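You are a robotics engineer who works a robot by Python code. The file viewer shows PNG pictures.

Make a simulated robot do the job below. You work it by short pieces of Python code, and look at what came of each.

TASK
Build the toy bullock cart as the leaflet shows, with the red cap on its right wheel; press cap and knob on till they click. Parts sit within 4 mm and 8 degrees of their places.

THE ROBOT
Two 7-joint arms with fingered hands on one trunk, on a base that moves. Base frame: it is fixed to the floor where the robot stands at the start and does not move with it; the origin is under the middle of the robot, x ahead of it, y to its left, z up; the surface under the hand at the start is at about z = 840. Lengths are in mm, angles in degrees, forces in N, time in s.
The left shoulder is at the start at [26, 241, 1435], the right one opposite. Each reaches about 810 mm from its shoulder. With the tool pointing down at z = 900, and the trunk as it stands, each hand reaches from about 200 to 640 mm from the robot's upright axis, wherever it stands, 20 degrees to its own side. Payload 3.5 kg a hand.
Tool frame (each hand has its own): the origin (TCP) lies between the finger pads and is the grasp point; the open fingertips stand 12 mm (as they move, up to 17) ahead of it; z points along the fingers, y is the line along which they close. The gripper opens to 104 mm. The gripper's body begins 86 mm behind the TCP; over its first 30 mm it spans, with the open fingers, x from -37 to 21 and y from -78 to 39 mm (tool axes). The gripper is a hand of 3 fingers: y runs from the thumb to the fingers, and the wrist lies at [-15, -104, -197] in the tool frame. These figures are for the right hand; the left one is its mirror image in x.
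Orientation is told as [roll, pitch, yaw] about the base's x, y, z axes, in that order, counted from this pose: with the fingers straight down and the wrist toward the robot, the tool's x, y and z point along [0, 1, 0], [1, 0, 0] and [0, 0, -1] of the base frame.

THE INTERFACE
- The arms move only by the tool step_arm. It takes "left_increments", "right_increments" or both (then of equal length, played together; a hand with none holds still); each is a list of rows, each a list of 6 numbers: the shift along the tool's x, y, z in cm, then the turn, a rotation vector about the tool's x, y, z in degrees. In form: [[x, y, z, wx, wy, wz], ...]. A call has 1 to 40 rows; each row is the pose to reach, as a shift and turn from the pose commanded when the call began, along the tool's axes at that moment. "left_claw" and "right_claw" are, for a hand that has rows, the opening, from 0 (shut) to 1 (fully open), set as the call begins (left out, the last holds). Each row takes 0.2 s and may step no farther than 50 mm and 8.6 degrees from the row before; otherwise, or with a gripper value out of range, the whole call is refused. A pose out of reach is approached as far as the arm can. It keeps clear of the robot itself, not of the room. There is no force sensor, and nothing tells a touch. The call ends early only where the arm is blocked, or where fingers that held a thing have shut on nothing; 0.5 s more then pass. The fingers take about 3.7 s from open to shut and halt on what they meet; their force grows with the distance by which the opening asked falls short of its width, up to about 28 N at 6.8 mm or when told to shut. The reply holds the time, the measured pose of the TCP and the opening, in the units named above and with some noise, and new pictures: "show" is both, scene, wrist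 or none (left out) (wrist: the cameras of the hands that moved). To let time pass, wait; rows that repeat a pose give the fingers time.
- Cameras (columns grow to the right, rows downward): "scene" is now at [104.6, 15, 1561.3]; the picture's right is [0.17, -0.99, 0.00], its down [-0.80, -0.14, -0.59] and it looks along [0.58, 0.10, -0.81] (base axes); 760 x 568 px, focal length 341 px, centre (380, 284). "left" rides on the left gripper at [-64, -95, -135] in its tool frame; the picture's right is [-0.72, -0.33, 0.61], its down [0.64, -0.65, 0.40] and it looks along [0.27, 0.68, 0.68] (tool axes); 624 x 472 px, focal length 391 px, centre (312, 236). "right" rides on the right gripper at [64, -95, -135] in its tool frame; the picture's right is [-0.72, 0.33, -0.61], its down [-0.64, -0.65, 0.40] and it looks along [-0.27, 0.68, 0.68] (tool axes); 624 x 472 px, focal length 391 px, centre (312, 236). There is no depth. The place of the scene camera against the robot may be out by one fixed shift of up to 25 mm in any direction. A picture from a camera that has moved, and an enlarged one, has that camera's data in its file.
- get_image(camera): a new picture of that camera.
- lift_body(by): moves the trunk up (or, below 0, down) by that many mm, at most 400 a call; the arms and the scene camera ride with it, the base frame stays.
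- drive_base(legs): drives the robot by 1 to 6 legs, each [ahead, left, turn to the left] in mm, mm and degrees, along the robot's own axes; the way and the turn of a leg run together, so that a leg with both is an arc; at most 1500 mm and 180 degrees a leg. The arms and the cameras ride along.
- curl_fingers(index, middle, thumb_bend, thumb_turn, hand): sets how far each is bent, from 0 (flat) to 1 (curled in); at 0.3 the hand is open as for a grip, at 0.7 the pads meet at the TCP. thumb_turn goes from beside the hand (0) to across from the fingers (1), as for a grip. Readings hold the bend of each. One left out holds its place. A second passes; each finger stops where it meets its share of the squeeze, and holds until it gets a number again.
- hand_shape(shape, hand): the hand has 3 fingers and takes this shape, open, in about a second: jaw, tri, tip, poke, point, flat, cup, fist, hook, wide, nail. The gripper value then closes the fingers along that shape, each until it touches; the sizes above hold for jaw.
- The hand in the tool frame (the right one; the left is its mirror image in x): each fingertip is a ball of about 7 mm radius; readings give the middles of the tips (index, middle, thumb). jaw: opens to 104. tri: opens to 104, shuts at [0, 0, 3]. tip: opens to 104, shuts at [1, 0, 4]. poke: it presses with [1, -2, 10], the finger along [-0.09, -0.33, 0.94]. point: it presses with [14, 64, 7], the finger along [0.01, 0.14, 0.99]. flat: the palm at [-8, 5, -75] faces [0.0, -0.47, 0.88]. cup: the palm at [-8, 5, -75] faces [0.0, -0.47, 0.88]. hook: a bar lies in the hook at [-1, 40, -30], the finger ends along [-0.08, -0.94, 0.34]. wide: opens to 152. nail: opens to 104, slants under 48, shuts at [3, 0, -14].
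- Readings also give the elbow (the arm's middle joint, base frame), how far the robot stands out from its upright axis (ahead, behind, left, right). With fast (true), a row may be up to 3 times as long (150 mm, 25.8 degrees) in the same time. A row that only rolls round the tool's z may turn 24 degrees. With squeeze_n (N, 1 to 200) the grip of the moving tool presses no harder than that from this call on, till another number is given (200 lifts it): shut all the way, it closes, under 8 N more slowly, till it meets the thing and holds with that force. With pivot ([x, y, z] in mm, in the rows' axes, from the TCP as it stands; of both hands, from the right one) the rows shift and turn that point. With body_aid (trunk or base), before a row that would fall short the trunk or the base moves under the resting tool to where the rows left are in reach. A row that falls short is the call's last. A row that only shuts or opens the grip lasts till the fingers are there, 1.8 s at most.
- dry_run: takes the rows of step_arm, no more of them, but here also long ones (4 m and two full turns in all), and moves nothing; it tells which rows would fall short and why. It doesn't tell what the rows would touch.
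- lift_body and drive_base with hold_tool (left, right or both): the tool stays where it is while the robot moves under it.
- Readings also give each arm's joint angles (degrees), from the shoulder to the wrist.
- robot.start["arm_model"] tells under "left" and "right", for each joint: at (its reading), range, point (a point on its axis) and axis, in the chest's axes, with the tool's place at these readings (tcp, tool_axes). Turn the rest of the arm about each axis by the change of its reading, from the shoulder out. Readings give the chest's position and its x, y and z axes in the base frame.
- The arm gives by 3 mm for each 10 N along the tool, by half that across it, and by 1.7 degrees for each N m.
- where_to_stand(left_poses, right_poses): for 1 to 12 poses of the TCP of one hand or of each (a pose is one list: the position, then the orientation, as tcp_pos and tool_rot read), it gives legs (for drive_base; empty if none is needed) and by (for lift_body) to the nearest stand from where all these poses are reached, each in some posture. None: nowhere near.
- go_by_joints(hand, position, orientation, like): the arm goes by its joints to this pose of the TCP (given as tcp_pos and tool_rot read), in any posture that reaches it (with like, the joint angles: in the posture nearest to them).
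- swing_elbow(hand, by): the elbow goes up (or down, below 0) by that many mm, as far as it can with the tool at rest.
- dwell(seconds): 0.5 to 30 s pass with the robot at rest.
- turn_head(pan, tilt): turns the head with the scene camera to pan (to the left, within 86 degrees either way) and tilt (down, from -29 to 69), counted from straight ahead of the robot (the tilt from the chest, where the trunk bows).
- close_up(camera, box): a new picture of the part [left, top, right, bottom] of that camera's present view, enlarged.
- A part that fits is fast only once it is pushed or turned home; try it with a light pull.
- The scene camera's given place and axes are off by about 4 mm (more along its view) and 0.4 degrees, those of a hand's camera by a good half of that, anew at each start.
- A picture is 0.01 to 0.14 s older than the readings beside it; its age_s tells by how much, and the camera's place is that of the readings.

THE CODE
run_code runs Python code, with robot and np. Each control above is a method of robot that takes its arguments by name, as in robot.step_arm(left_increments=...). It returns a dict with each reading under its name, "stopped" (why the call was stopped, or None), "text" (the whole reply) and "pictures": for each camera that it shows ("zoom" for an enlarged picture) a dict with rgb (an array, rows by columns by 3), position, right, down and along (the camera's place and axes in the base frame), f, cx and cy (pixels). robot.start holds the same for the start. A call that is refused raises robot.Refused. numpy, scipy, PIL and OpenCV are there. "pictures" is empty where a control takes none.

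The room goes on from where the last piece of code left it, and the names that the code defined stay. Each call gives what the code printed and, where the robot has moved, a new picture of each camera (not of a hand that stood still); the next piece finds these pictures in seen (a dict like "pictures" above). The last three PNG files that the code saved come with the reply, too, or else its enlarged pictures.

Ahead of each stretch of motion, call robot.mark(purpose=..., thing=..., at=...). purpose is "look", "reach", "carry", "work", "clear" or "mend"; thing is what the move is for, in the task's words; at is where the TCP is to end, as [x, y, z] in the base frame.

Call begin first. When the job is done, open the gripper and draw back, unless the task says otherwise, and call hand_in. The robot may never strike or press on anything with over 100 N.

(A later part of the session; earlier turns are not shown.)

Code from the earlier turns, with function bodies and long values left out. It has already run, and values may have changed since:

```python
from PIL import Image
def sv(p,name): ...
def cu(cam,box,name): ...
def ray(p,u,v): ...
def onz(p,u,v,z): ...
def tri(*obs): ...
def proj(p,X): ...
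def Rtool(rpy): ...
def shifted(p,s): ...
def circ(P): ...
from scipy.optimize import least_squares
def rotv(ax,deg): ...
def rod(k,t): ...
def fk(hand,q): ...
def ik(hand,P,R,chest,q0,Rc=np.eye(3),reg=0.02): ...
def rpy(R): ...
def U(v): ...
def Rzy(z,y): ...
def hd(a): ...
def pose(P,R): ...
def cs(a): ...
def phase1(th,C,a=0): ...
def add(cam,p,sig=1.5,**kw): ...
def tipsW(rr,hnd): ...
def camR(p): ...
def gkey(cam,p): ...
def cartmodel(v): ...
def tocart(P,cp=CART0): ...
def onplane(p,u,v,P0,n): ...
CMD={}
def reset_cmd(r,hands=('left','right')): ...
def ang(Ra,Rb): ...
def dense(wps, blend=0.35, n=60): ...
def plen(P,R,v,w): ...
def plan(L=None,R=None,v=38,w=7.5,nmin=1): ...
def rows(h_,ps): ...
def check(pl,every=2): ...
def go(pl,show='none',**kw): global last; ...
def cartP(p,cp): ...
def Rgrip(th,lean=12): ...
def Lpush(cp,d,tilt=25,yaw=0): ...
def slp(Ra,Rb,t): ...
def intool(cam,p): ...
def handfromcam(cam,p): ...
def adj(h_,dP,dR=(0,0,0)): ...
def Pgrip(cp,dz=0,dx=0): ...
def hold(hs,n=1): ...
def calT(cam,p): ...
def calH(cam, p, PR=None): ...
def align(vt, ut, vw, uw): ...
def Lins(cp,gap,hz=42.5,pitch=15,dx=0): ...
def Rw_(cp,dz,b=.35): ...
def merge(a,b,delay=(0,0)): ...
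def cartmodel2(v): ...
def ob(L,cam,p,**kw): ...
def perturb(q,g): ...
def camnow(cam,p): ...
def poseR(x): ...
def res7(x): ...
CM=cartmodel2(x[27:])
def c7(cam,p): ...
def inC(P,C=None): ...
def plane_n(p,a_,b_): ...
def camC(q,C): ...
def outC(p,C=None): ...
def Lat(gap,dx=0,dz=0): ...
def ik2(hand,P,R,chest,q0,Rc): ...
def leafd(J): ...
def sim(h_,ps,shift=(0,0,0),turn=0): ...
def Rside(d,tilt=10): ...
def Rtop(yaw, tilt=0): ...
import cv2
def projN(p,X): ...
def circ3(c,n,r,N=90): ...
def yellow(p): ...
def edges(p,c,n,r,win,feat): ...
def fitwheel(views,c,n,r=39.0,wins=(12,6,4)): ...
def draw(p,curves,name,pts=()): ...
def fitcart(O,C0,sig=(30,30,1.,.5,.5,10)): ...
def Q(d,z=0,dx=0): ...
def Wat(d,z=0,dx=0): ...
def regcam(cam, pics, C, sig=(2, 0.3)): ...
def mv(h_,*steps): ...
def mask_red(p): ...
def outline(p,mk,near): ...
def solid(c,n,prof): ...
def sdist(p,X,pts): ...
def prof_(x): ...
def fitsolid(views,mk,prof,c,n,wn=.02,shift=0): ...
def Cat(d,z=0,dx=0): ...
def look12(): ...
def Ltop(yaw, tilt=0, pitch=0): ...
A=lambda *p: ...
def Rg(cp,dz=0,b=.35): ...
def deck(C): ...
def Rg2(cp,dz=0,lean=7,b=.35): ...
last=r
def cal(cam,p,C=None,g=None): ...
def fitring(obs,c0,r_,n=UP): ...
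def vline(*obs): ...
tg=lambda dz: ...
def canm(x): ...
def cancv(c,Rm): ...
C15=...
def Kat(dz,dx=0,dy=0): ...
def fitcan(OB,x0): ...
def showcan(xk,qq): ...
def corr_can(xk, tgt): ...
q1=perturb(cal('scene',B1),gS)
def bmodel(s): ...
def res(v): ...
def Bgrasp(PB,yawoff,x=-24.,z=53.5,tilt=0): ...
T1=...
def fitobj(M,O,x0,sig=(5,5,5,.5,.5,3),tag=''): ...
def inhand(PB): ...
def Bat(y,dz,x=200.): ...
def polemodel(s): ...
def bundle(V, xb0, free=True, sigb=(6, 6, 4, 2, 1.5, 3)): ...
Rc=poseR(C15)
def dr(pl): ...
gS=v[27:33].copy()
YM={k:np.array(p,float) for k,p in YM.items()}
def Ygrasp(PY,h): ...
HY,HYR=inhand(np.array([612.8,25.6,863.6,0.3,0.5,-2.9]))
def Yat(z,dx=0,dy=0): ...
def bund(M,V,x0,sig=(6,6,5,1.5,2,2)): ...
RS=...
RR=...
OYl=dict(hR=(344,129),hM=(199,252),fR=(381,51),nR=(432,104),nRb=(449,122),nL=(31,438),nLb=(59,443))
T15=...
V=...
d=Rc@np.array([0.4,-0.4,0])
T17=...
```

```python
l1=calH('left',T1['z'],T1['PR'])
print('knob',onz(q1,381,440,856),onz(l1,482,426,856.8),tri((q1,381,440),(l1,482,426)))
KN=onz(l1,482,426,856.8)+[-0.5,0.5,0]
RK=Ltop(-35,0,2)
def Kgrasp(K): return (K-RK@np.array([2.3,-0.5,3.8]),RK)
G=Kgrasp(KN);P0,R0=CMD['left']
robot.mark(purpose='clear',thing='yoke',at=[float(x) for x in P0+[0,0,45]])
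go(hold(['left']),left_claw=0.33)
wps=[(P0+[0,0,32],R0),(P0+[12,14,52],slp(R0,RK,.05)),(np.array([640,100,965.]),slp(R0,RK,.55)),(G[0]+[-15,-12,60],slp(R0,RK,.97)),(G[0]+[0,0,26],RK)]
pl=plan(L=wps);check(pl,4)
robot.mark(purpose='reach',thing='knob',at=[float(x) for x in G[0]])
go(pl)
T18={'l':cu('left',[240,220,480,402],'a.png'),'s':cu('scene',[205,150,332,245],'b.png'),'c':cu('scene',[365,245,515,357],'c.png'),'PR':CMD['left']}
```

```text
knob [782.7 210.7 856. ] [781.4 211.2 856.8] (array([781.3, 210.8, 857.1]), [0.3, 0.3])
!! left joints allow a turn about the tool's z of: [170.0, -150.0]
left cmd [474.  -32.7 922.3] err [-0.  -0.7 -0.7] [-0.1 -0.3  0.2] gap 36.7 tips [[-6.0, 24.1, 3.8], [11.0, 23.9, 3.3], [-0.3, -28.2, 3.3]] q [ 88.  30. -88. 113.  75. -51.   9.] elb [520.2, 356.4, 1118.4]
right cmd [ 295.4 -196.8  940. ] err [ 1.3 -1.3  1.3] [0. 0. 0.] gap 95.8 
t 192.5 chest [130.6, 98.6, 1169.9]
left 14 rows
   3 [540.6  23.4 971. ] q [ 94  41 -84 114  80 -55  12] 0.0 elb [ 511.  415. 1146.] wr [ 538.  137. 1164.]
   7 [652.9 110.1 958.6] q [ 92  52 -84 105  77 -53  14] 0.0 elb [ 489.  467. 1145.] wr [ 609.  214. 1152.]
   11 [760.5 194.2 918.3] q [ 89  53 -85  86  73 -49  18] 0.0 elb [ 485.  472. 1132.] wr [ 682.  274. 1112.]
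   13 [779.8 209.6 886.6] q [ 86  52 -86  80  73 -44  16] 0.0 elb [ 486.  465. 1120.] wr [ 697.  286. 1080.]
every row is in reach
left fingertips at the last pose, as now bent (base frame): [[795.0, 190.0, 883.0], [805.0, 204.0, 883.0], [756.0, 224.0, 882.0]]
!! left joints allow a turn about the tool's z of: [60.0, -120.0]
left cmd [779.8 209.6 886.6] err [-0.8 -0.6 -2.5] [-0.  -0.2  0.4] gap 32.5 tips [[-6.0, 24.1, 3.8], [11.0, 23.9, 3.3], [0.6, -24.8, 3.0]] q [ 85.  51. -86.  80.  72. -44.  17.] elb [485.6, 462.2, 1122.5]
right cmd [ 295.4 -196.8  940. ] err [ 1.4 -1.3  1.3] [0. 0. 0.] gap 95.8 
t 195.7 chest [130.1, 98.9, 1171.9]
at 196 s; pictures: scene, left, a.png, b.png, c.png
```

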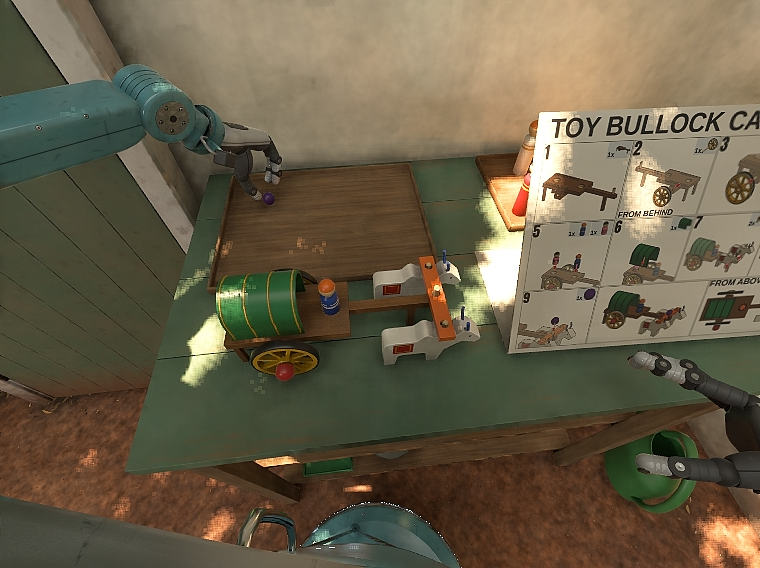

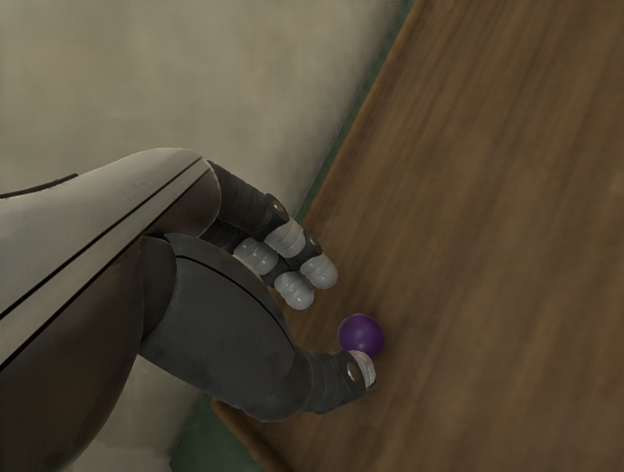

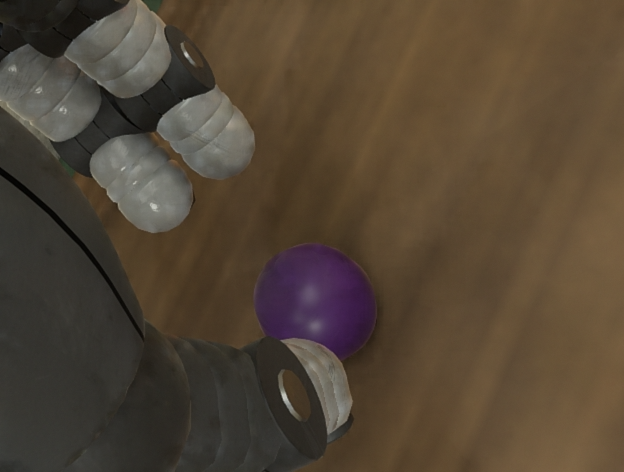

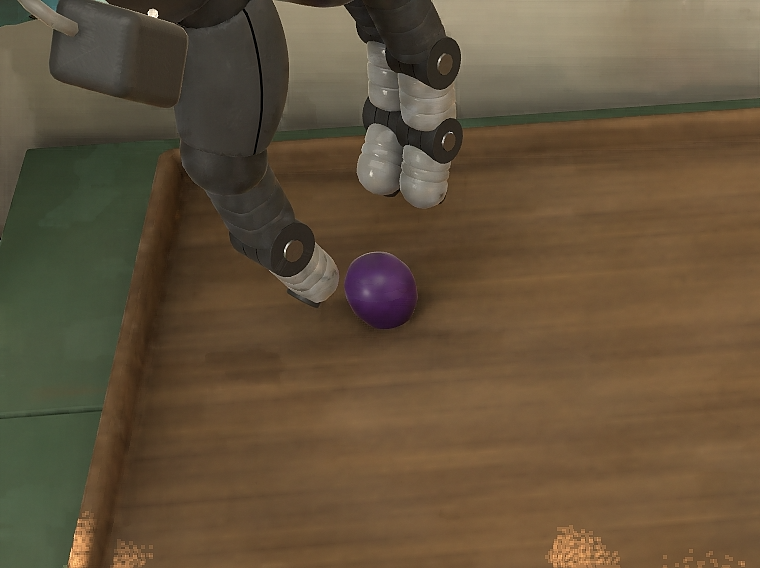

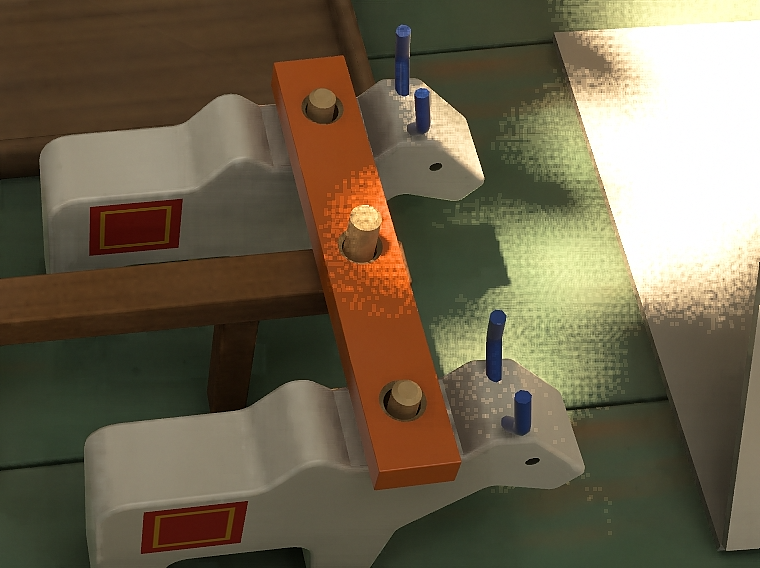

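```python
def ballfit(q,c0,r0,name=None):
    im=cv2.GaussianBlur(q['rgb'].astype(np.float32),(0,0),1.0);s=(im[...,2]-im[...,1])/(im.sum(2)+15)
    from scipy.ndimage import map_coordinates
    pts=[]
    for a in np.radians(np.arange(0,360,4)):
        rr=np.arange(.5*r0,1.5*r0,.25);x=c0[0]+rr*np.cos(a);y=c0[1]+rr*np.sin(a);pr=map_coordinates(s,[y,x],order=1,mode='nearest')
        i=np.where(pr<0.02)[0]
        if len(i) and i[0]>0: pts.append((x[i[0]],y[i[0]]))
    pts=np.array(pts);D=np.array([ray(q,*p)[1] for p in pts]);best=None;rng=np.random.default_rng(0)
    for _ in range(400):
        try: n=np.linalg.solve(D[rng.choice(len(D),3,replace=False)],np.ones(3))
        except Exception: continue
        if np.linalg.norm(n)<=1: continue
        al=np.arccos(1/np.linalg.norm(n));e=(np.arccos(np.clip(D@U(n),-1,1))-al)*q['f'];sc=(np.abs(e)<1).sum()-2*(e>1.5).sum()
        if best is None or sc>best[0]: best=(sc,np.abs(e)<1.3)
    n=np.linalg.lstsq(D[best[1]],np.ones(best[1].sum()),rcond=None)[0];al=np.arccos(1/np.linalg.norm(n));uv=proj(q,q['position']+U(n)*100)
    if name:
        o=q['rgb'].copy()
        for p in pts[best[1]]: cv2.circle(o,(int(round(p[0])),int(round(p[1]))),1,(0,255,255),-1)
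        Image.fromarray(o).save(name)
    return uv,al,int(best[1].sum())
ql=calH('left',T18['l']);qs=perturb(cal('scene',T18['s']),gS)
bl=ballfit(ql,(316,303),60,'a.png');bs=ballfit(qs,(381,290),37);print(bl,bs)
tips=[CMD['left'][0]+CMD['left'][1]@np.array(t) for t in last['left_fingertips']]
print([proj(qs,t) for t in tips],[proj(ql,t) for t in tips])
g=least_squares(lambda g:np.r_[np.concatenate([proj(perturb(qs,np.r_[g,0,0,0]),t)-uv for t,uv in zip(tips,((423,186),(379,173),(316,280)))])/2,g/3],np.zeros(3)).x
qs2=perturb(qs,np.r_[g,0,0,0]);K,e=tri((ql,*bl[0]),(qs2,*bs[0]));print(g,K,e,'radius',np.sin(bl[1])*np.linalg.norm(K-ql['position']),np.sin(bs[1])*np.linalg.norm(K-qs2['position']))
draw(qs2,[],'b.png',tips+[K])
T18['r']=cu('right',[100,270,204,349],'c.png')
```

```text
(array([314.1, 304.2]), np.float64(0.05694963729170327), 50) (array([378.3, 290.9]), np.float64(0.01667574463715512), 59)
[array([425.3, 187.2]), array([380.3, 171.2]), array([310. , 274.9])] [array([217.7, 141.7]), array([151.3, 196.6]), array([293.3, 395.3])]
[-0.2  0.   0.9] [778.7 210.5 860.6] [0.3, 0.3] radius 11.068380117421453 11.643348936584772
at 196 s; pictures: a.png, b.png, c.png
```

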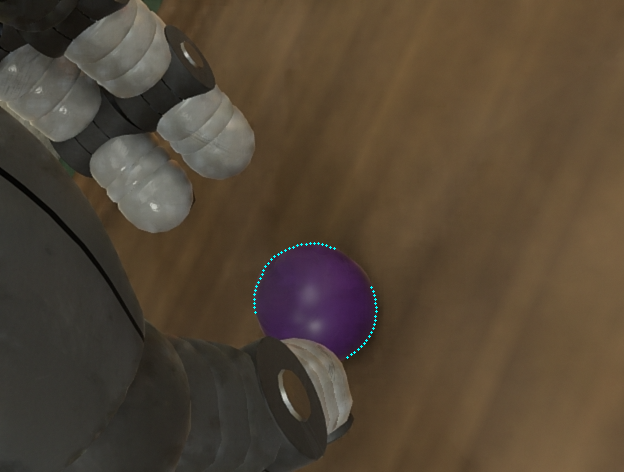

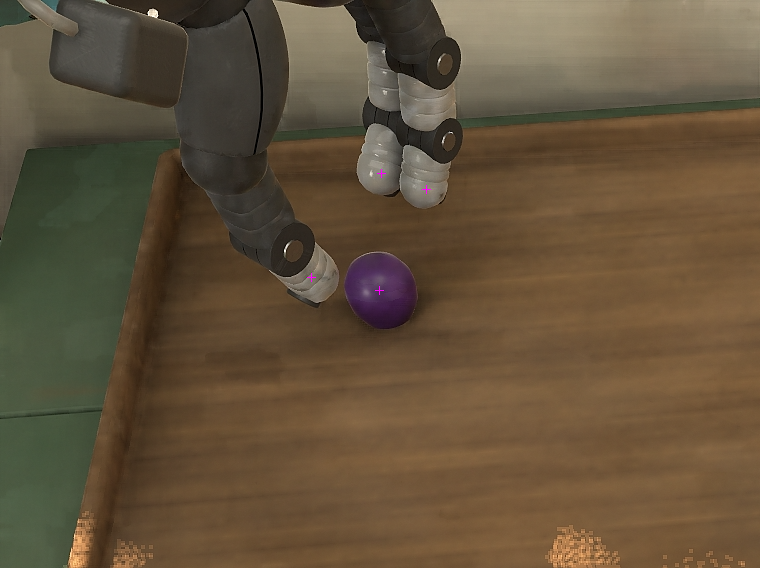

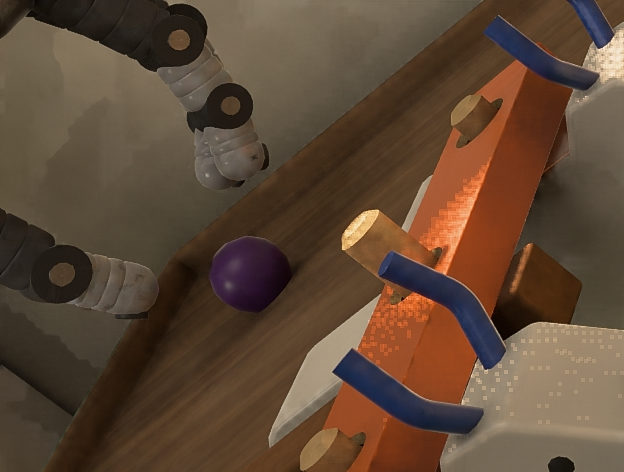

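```python
qr=calH('right',T18['r'])
g=least_squares(lambda g:np.r_[np.concatenate([proj(perturb(qr,np.r_[g,0,0,0]),t)-uv for t,uv in zip(tips,((238,158),(218,167),(133,289)))])/2,g/4],np.zeros(3)).x
qr2=perturb(qr,np.r_[g,0,0,0]);print(g,[proj(qr2,t) for t in tips])
K,e=tri((ql,315,304),(qs2,381,290),(qr2,250,273));print(K,e,CMD['left'][1].T@(K-CMD['left'][0]))
Image.fromarray(np.clip(T18['r']['rgb'].astype(float)*2,0,255).astype(np.uint8)).crop((190,215,310,335)).rotate(-57,Image.BICUBIC).resize((720,720),Image.BICUBIC).save('a.png')
print(proj(qr2,K),proj(qr2,K+[0,0,10]))
```

```text
[-2.5  0.5  4.1] [array([241.3, 157.8]), array([218.3, 166.5]), array([129.3, 289.6])]
[781.5 210.3 857.7] [0.5, 0.7, 0.3] [ 1.5 -0.1 28.9]
[249.  272.8] [223.6 252.9]
at 196 s; pictures: a.png
```

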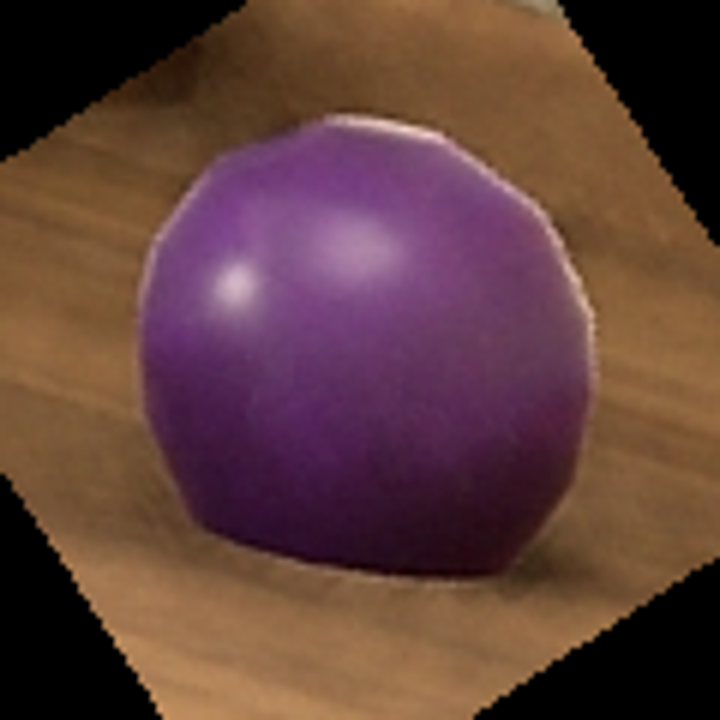

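```python
KN=np.array([781.1,210.4,858.6]);G=Kgrasp(KN)
go(plan(L=[(G[0]+[0,0,14],RK),G],v=12))
T19={'l':cu('left',[220,220,460,402],'a.png'),'s':cu('scene',[205,150,332,245],'b.png'),'r':cu('right',[100,270,204,349],'c.png'),'PR':CMD['left']}
```

```text
!! left joints allow a turn about the tool's z of: [50.0, -120.0]
left cmd [780.1 208.3 862.4] err [ 0.6 -1.8 -1.8] [ 0.  -0.3  0.3] gap 32.5 tips [[-6.0, 24.1, 3.8], [11.0, 23.9, 3.3], [0.6, -24.8, 3.0]] q [ 83.  50. -86.  78.  70. -41.  17.] elb [486.7, 459.0, 1108.1]
right cmd [ 295.4 -196.8  940. ] err [ 1.4 -1.3  1.3] [0. 0. 0.] gap 95.8 
t 196.9 chest [130.1, 98.9, 1171.9]
at 197 s; pictures: scene, left, a.png, b.png, c.png
```

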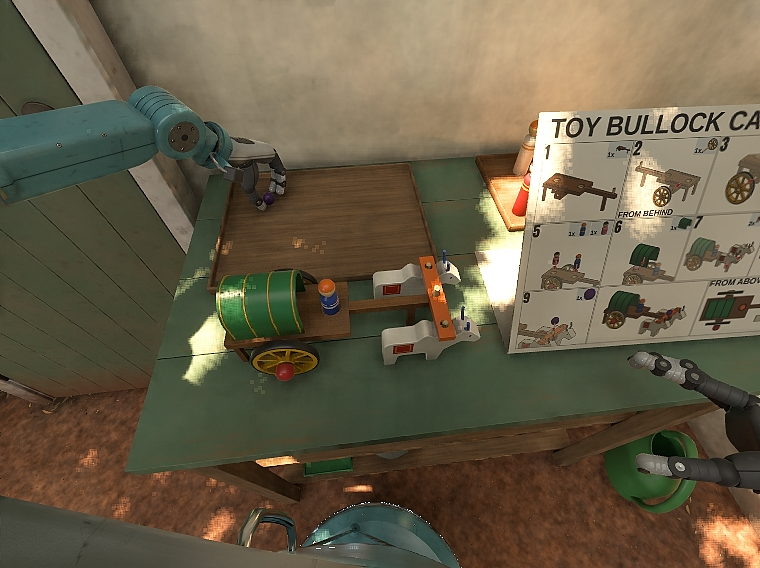

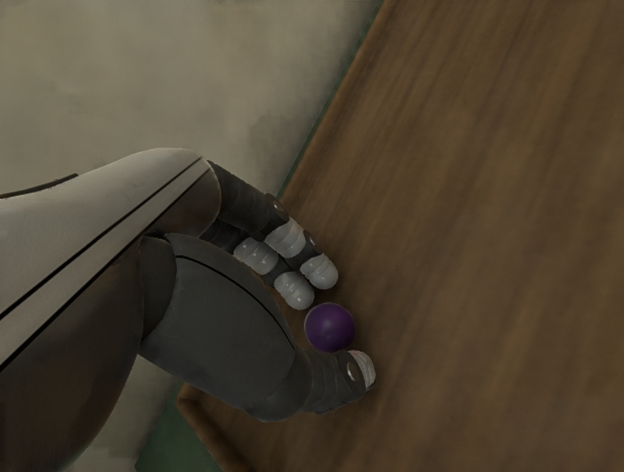

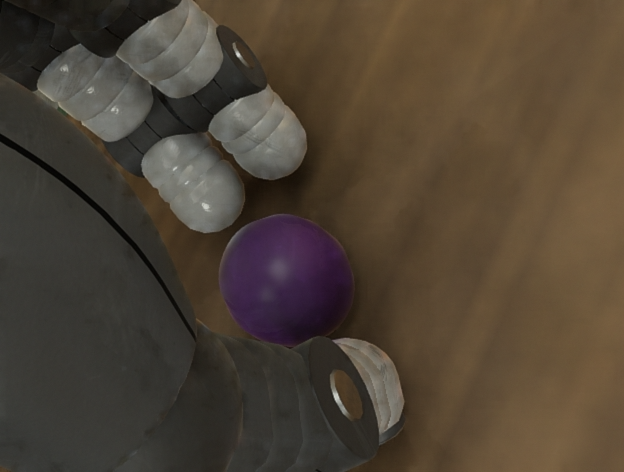

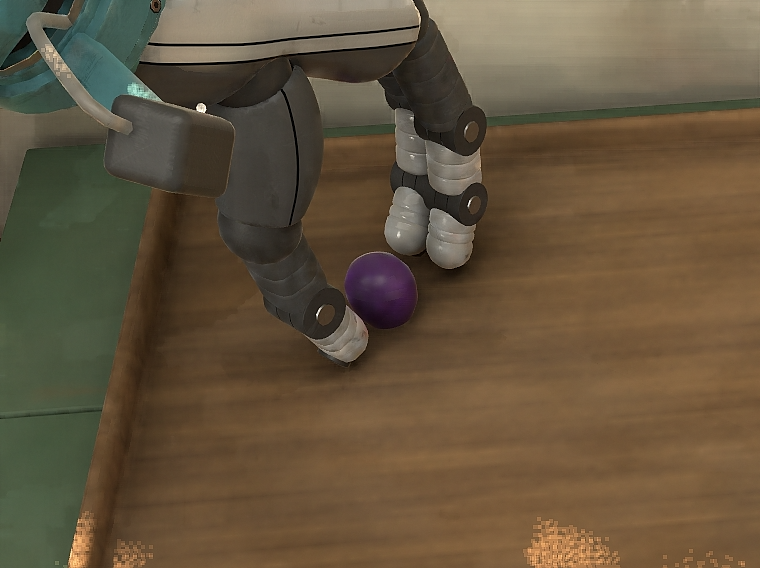

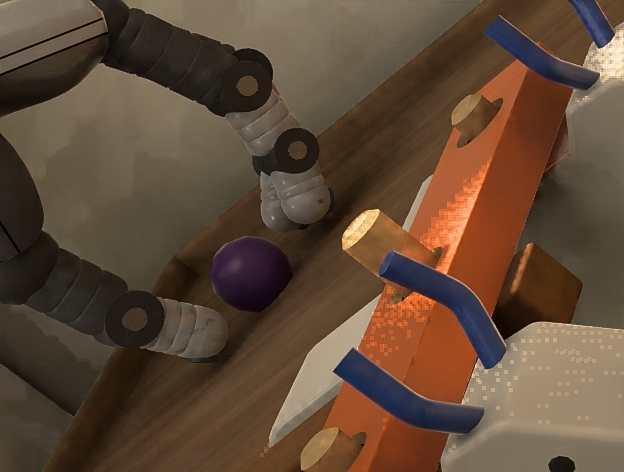

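```python
go(hold(['left']),left_claw=0,squeeze_n=8)
T20={'l':cu('left',[220,220,460,402],'a.png'),'s':cu('scene',[205,150,332,245],'b.png'),'r':cu('right',[100,270,204,349],'c.png'),'PR':CMD['left']}
```

```text
!! left joints allow a turn about the tool's z of: [50.0, -120.0]
left cmd [780.1 208.3 862.4] err [ 0.6 -1.6 -1.6] [ 0.  -0.3  0.3] gap 12.5 tips [[-5.8, 11.6, 3.6], [11.7, 12.3, 4.8], [-1.1, -15.1, 2.9]] q [ 83.  50. -86.  78.  70. -41.  17.] elb [487.5, 459.3, 1109.0]
right cmd [ 295.4 -196.8  940. ] err [ 1.3 -1.3  1.3] [0. 0. 0.] gap 95.8 
t 198.4 chest [130.1, 99.0, 1171.9]
at 198 s; pictures: scene, left, a.png, b.png, c.png
```

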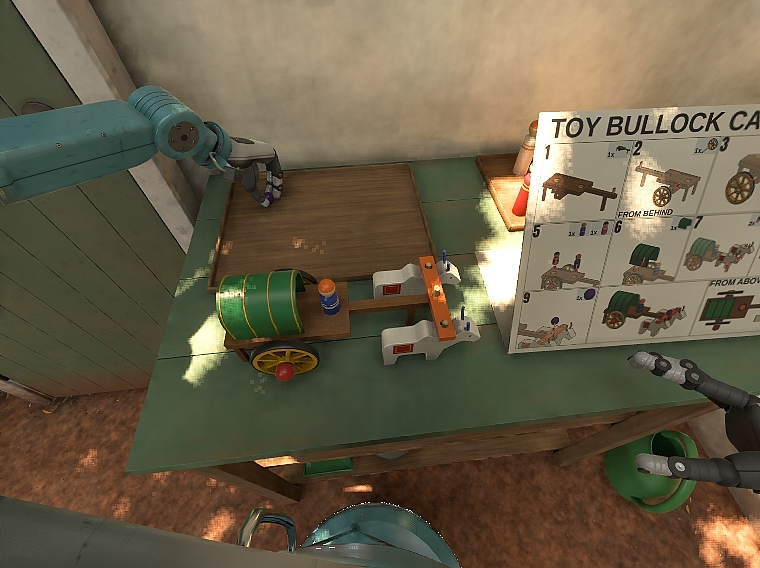

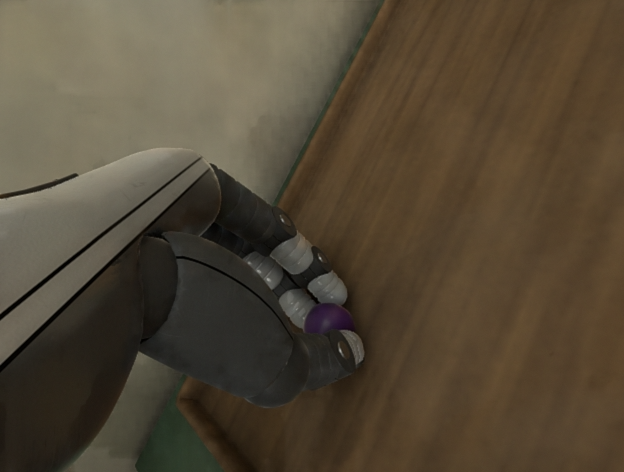

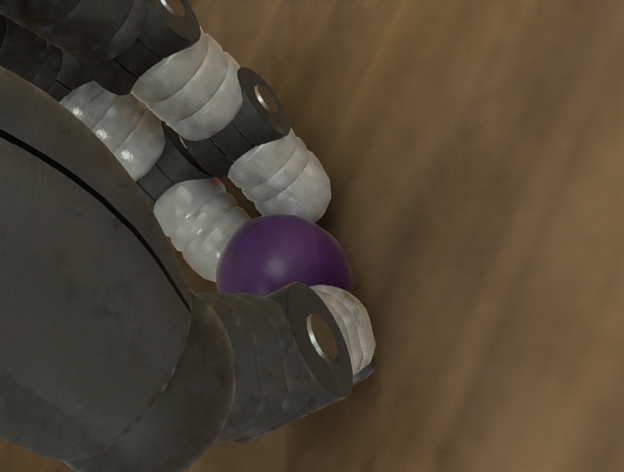

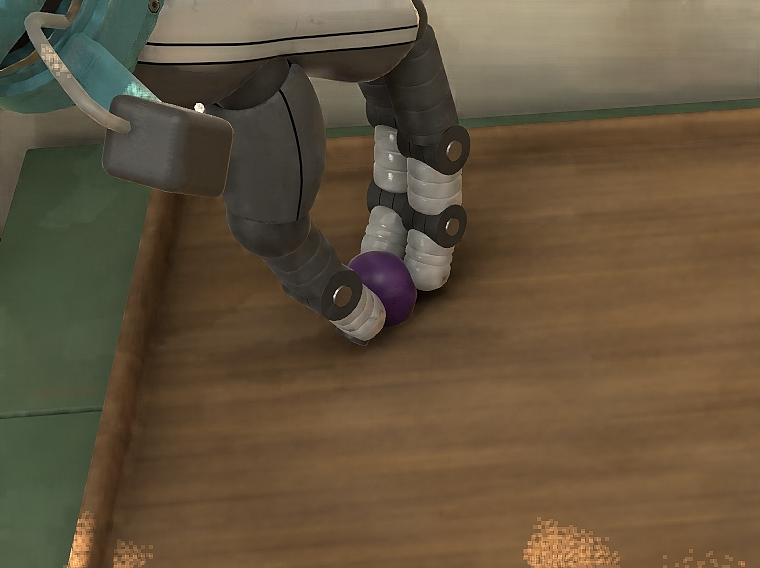

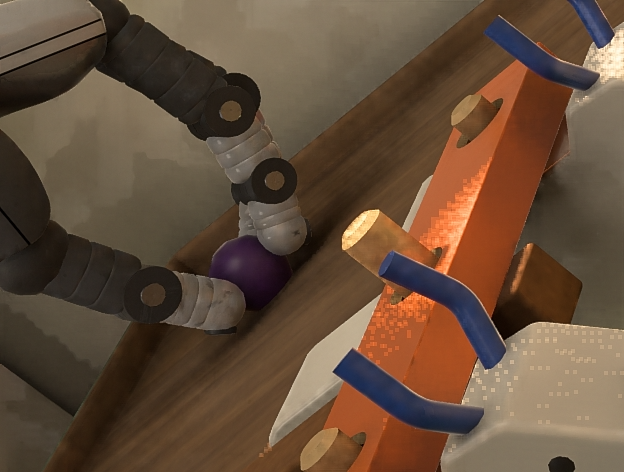

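```python
P17,R17=T17['PR'];pegH=P17+R17@HY+[0,0,87.9-66.1];print('peg top by the hand',pegH,outC(CM['ppeg'],C15))
KT=np.array([2.5,-0.5,4.3]);RK2=Ltop(-78,0,2)
def Nat(h): return (pegH+[0,0,10.3+h]-RK2@KT,RK2)
E=Nat(5);P0,R0=CMD['left']
wps=[(P0+[0,0,25],R0),(np.array([745,180,945.]),slp(R0,RK2,.1)),(np.array([620,85,985.]),slp(R0,RK2,.55)),(E[0]+[10,8,28],slp(R0,RK2,.98)),E]
pl=plan(L=wps);dr(pl)
robot.mark(purpose='carry',thing='knob',at=[float(x) for x in Nat(-3)[0]])
go(pl)
T21={'l':cu('left',[220,220,460,402],'a.png'),'s':cu('scene',[375,235,502,330],'b.png'),'r':cu('right',[100,260,204,339],'c.png'),'PR':CMD['left']}
```

```text
peg top by the hand [477.  -31.8 930.9] [480.7 -31.4 929.4]
every row is in reach
!! left joints allow a turn about the tool's z of: [190.0, -140.0]
left cmd [474.6 -32.7 950.5] err [ 0.1 -2.  -2.5] [ 0.  -0.2  0. ] gap 10.7 tips [[-5.4, 11.2, 3.9], [11.7, 12.3, 4.8], [-0.1, -16.4, 3.1]] q [ 92.  29. -88. 119.  62. -59.  36.] elb [521.7, 349.7, 1136.1]
right cmd [ 295.4 -196.8  940. ] err [ 1.3 -1.2  1.4] [0. 0. 0.] gap 95.8 
t 201.7 chest [130.1, 99.0, 1171.7]
at 202 s; pictures: scene, left, a.png, b.png, c.png
```

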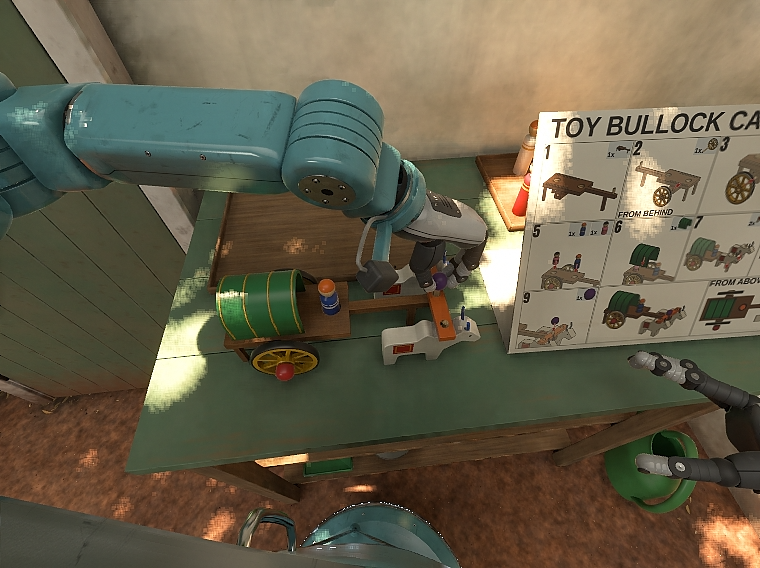

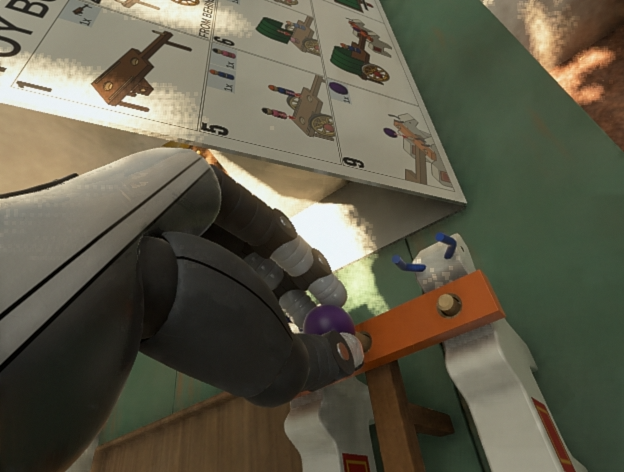

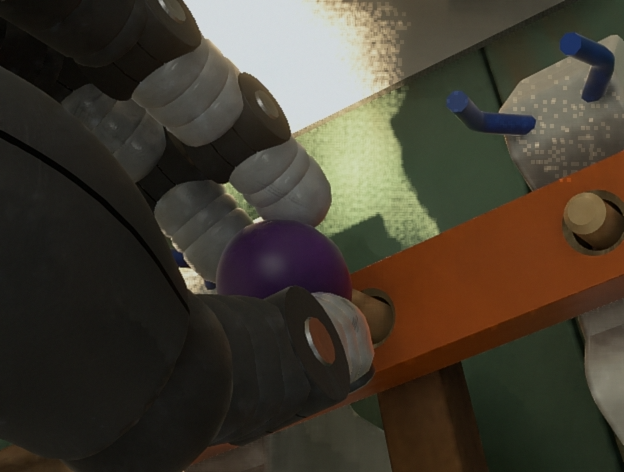

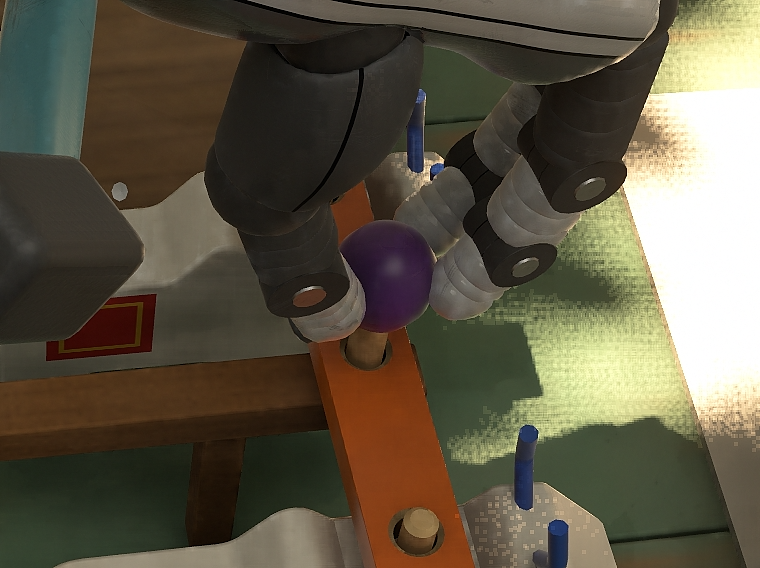

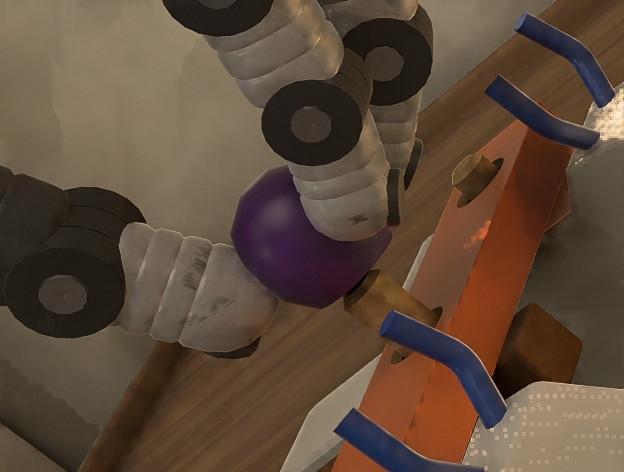

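```python
def bright(p,box,name,g=2.2,k=4): Image.fromarray(np.clip(p['rgb'].astype(float)*g,0,255).astype(np.uint8)).crop(box).resize(((box[2]-box[0])*k,(box[3]-box[1])*k),Image.BICUBIC).save(name)
bright(T21['r'],(220,150,460,370),'a.png');bright(T21['s'],(310,205,470,385),'b.png',2,5)
```

```text
at 202 s; pictures: a.png, b.png
```

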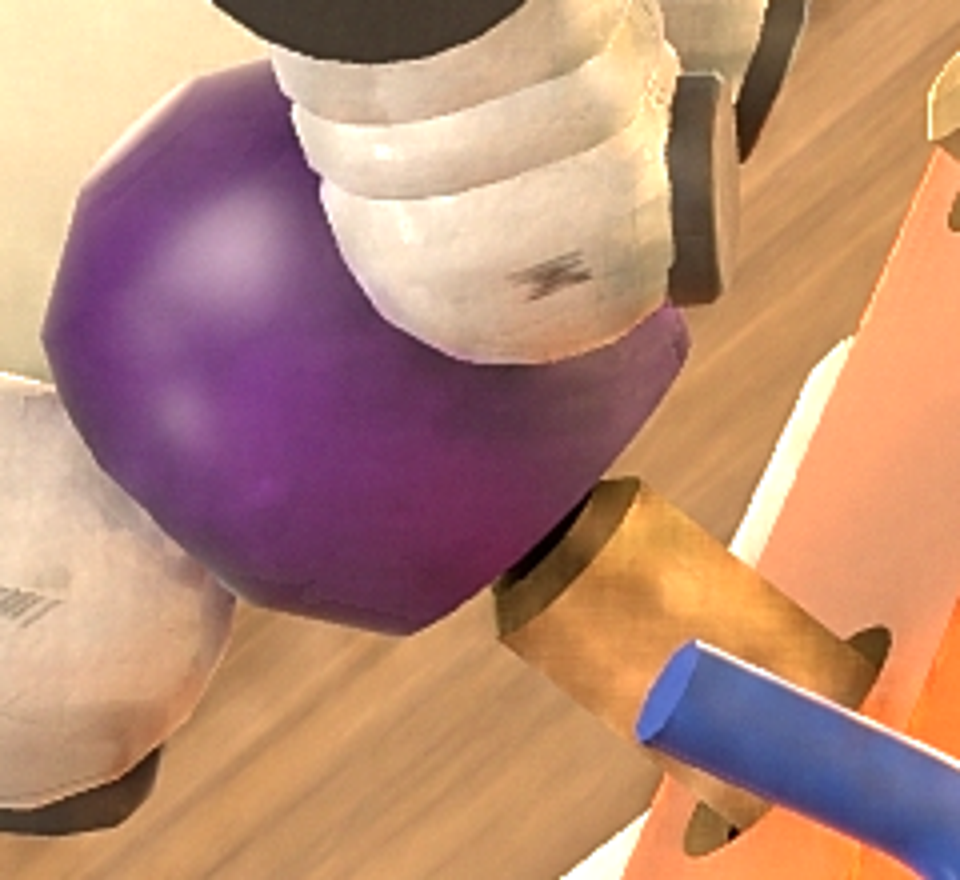

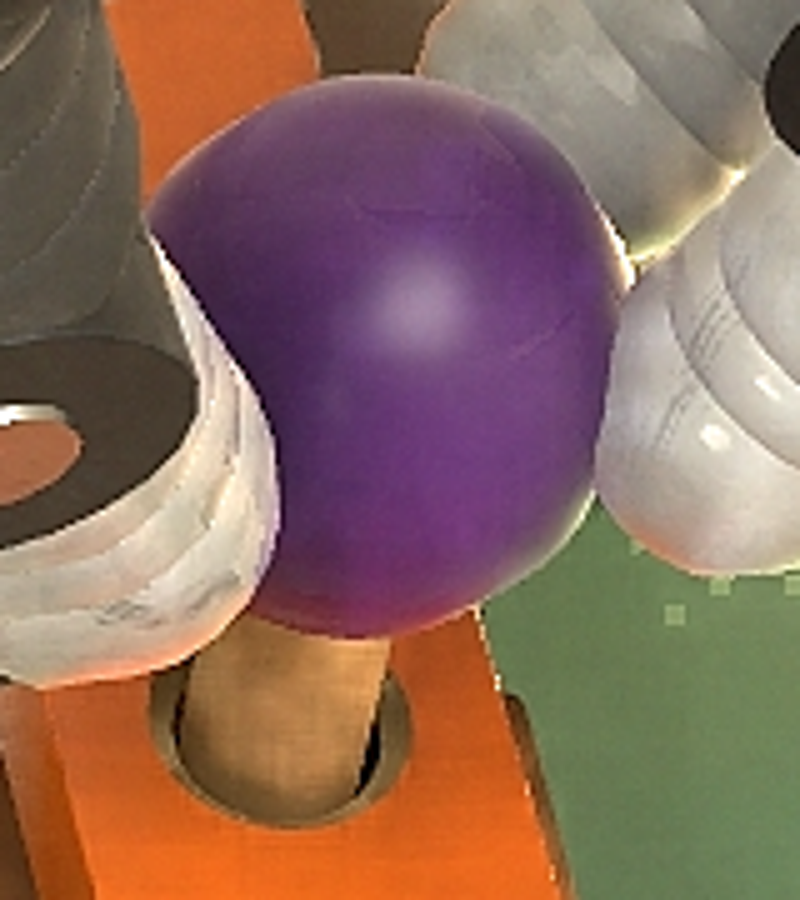

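```python
from scipy.spatial import ConvexHull
def ksolid(c,n,prof):
    n=U(n);a=U(np.cross(n,[0,1,0]));b=np.cross(n,a);t=np.radians(np.arange(0,360,6))
    return np.concatenate([c+z*n+r*(np.outer(np.cos(t),a)+np.outer(np.sin(t),b)) for r,z in prof])
def sd2(q,S,pts):
    h=ConvexHull(projN(q,S));return (np.array(pts,float)@h.equations[:,:2].T+h.equations[:,2]).max(1)
pr=np.array([(265,59),(195,78),(130,132),(80,190),(58,265),(42,338),(55,385),(100,468),(165,535),(235,595),(320,620),(408,636),(495,578),(600,478),(665,395),(689,345),(680,310)])/4+[220,150]
ps=np.array([(146,218),(190,158),(250,112),(320,80),(390,74),(470,92),(545,145),(600,215),(630,275),(597,495),(555,555),(480,603),(420,630),(360,639),(300,632),(250,612)])/5+[310,205]
pl_=np.array([(217,280),(225,252),(250,227),(283,220),(315,227),(340,250),(352,282)])
# references: pole peg and yoke as they stand now
CM['yM']=np.array([199.8,0.1,75.3]);
gr=regcam('right',[(T21['r'],dict(ppeg=(356,282),B1peg=(464,168),B1horn_r=(493,85),B1horn_l=(522,20),B2horn_l=(388,323),B2horn_r=(344,421)))],C15,(3,.3))
gs=regcam('scene',[(T21['s'],dict(yM=(366,349),B2peg=(422,521),B2horn_l=(528,432),B2horn_r=(559,527),B1bTF_r=(158,294),B1bBF_r=(152,352),B1bBR_r=(47,361)))],C15,(1.5,.2))
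gl=regcam('left',[(T21['l'],dict(yM=(367,317),B2peg=(584,212),B2horn_l=(457,100),B2horn_r=(571,42)))],C15,(3,.3))
qr=perturb(calH('right',T21['r']),gr);qs=perturb(cal('scene',T21['s']),gs);ql=perturb(calH('left',T21['l']),gl)
prof0=np.array([(7.7,0),(10.4,5.0),(10.9,11.5),(8.9,16.8),(4.4,20.4),(0.3,21.3)])
def fitknob(VV,c0,prof0,sp=1.0):
    def res(x):
        prof=prof0+np.r_[x[5],0,x[6:]].reshape(-1,2);S=ksolid(outC(x[:3],C15),Rc@np.array([x[3]/57.3,x[4]/57.3,1]),prof)
        return np.r_[np.concatenate([sd2(q,S,p)/w for q,p,w in VV]),x[3:5]/5,x[5:]/sp]
    s=least_squares(res,np.r_[c0,0,0,np.zeros(11)],loss='soft_l1',diff_step=None);x=s.x;sd=np.sqrt(np.diag(np.linalg.inv(s.jac.T@s.jac)))
    prof=prof0+np.r_[x[5],0,x[6:]].reshape(-1,2)
    print('knob bottom',np.round(x[:3],2).tolist(),'lean fwd,left',np.round(x[3:5],1),'sd',np.round(sd[:5],2).tolist(),'prof',np.round(prof,1).tolist(),'rms',np.sqrt(np.mean(s.fun[:-13]**2)));return x,prof
xk,profK=fitknob([(qr,pr,1),(qs,ps,1),(ql,pl_,2)],[201,0,90],prof0)
xk2,_=fitknob([(qr,pr,1),(qs,ps,1)],[201,0,90],prof0)
```

```text
reg right [1.66, -0.22, 1.62, 0.05, 0.0, -0.22] res [1.4, 6.5, 0.6, -0.2, -0.2, -2.0, -1.0, 0.7, -0.5, -0.2, -0.1, -0.5]
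reg scene [-0.65, 0.49, 0.16, 0.07, -0.02, 0.11] res [-0.2, -0.2, -0.4, 0.2, 0.6, 0.3, 0.0, 0.8, -1.0, -0.6, 0.1, -1.1, 0.8, 0.4]
reg left [3.76, -0.29, -2.72, -0.14, -0.01, -0.24] res [1.4, 0.5, -0.5, -0.9, -0.9, 0.5, 0.2, -0.0]
knob bottom [200.93, 1.79, 89.99] lean fwd,left [0.  2.2] sd [0.22, 0.26, 0.2, 1.26, 1.5] prof [[8.0, 0.0], [10.5, 5.1], [10.6, 12.0], [8.5, 17.3], [4.0, 20.8], [0.3, 21.4]] rms 0.6343683713655338
knob bottom [200.92, 1.82, 90.04] lean fwd,left [0.3 1.9] sd [0.21, 0.27, 0.2, 1.25, 1.5] prof [[8.0, 0.0], [10.5, 5.1], [10.6, 12.3], [8.4, 17.5], [3.9, 20.7], [0.3, 21.4]] rms 0.5100588018108643
at 202 s; pictures: none, as the robot has not moved
```

```python
d=Rc@np.array([-0.9,-1.9,0])
go(mv('left',d+[0,0,-0.5],d+[0,0,-2.5],d+[0,0,-5.0]))
T22={'l':cu('left',[220,220,460,402],'a.png'),'s':cu('scene',[375,235,502,330],'b.png'),'r':cu('right',[100,260,204,339],'c.png'),'PR':CMD['left']}
```

```text
!! left joints allow a turn about the tool's z of: [190.0, -140.0]
left cmd [472.7 -31.7 945.5] err [-0.4 -2.3 -1. ] [-0.1 -0.2  0.2] gap 10.7 tips [[-5.4, 11.2, 3.9], [11.7, 12.3, 4.8], [-0.1, -16.4, 3.1]] q [ 91.  29. -88. 119.  61. -59.  36.] elb [524.6, 351.8, 1131.9]
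right cmd [ 295.4 -196.8  940. ] err [ 1.4 -1.3  1.3] [0. 0. 0.] gap 95.8 
t 202.6 chest [130.2, 99.0, 1171.7]
at 203 s; pictures: scene, left, a.png, b.png, c.png
```

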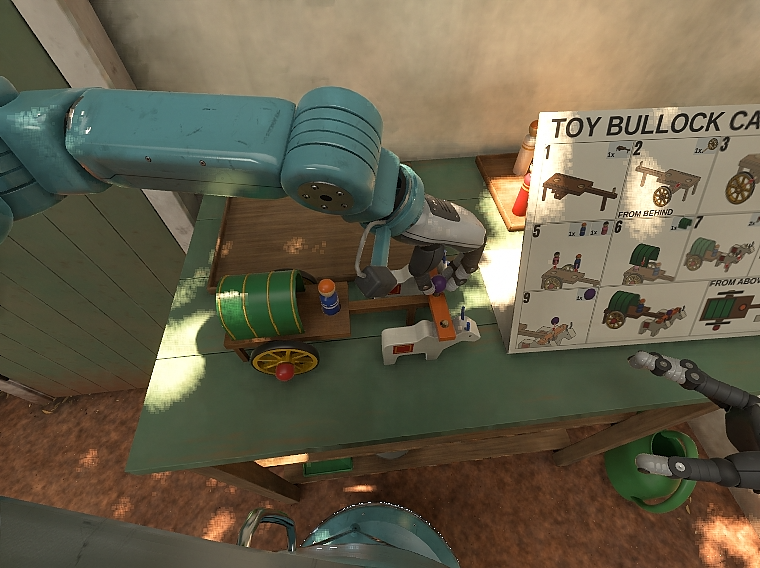

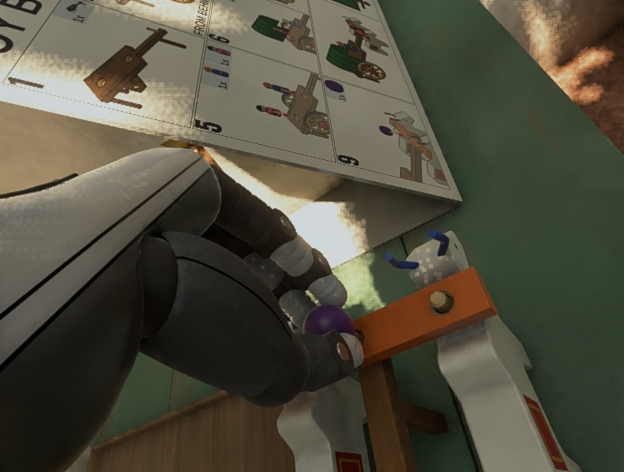

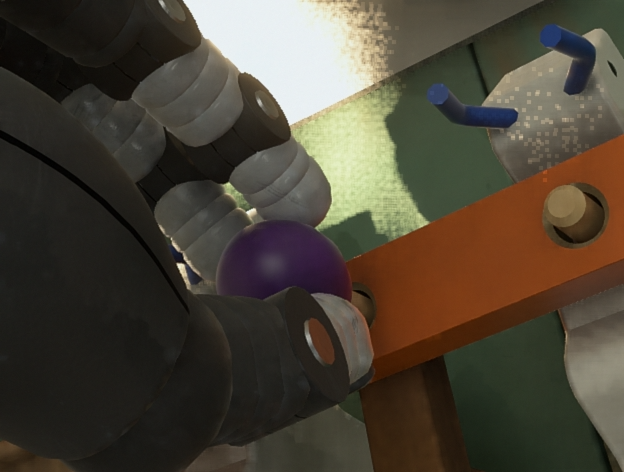

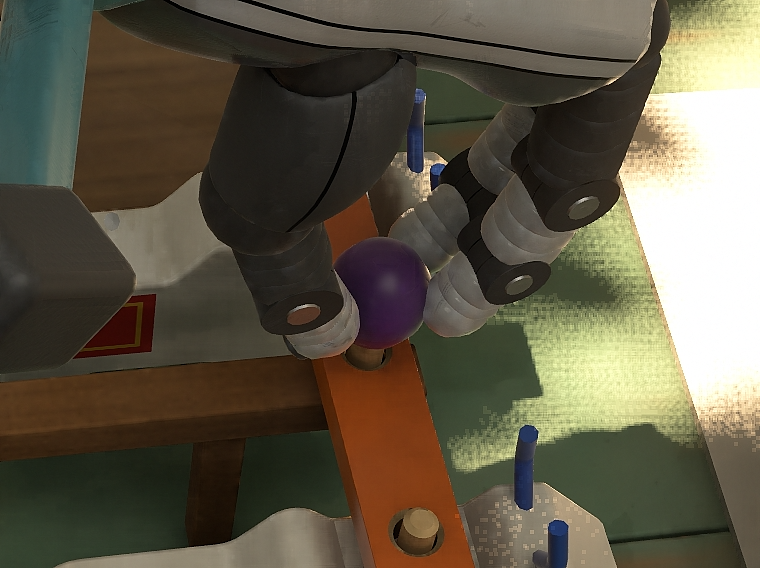

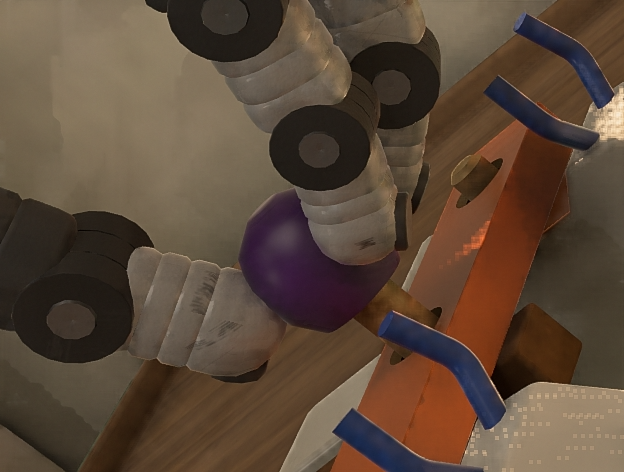

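```python
go(plan(L=mv('left',[0,0,-7.0])['left'],v=2.5))
T23={'l':cu('left',[220,220,460,402],'a.png'),'s':cu('scene',[375,235,502,330],'b.png'),'r':cu('right',[100,260,204,339],'c.png'),'PR':CMD['left']}
```

```text
!! left joints allow a turn about the tool's z of: [190.0, -140.0]
left cmd [472.7 -31.7 938.5] err [-0.5 -2.1  0. ] [ 0.  -0.2  0.2] gap 10.7 tips [[-5.4, 11.2, 3.9], [11.7, 12.3, 4.8], [-0.1, -16.4, 3.1]] q [ 90.  29. -88. 119.  60. -58.  36.] elb [522.4, 354.3, 1127.5]
right cmd [ 295.4 -196.8  940. ] err [ 1.3 -1.3  1.3] [0. 0. 0.] gap 95.8 
t 203.7 chest [130.1, 98.9, 1171.7]
at 204 s; pictures: scene, left, a.png, b.png, c.png
```

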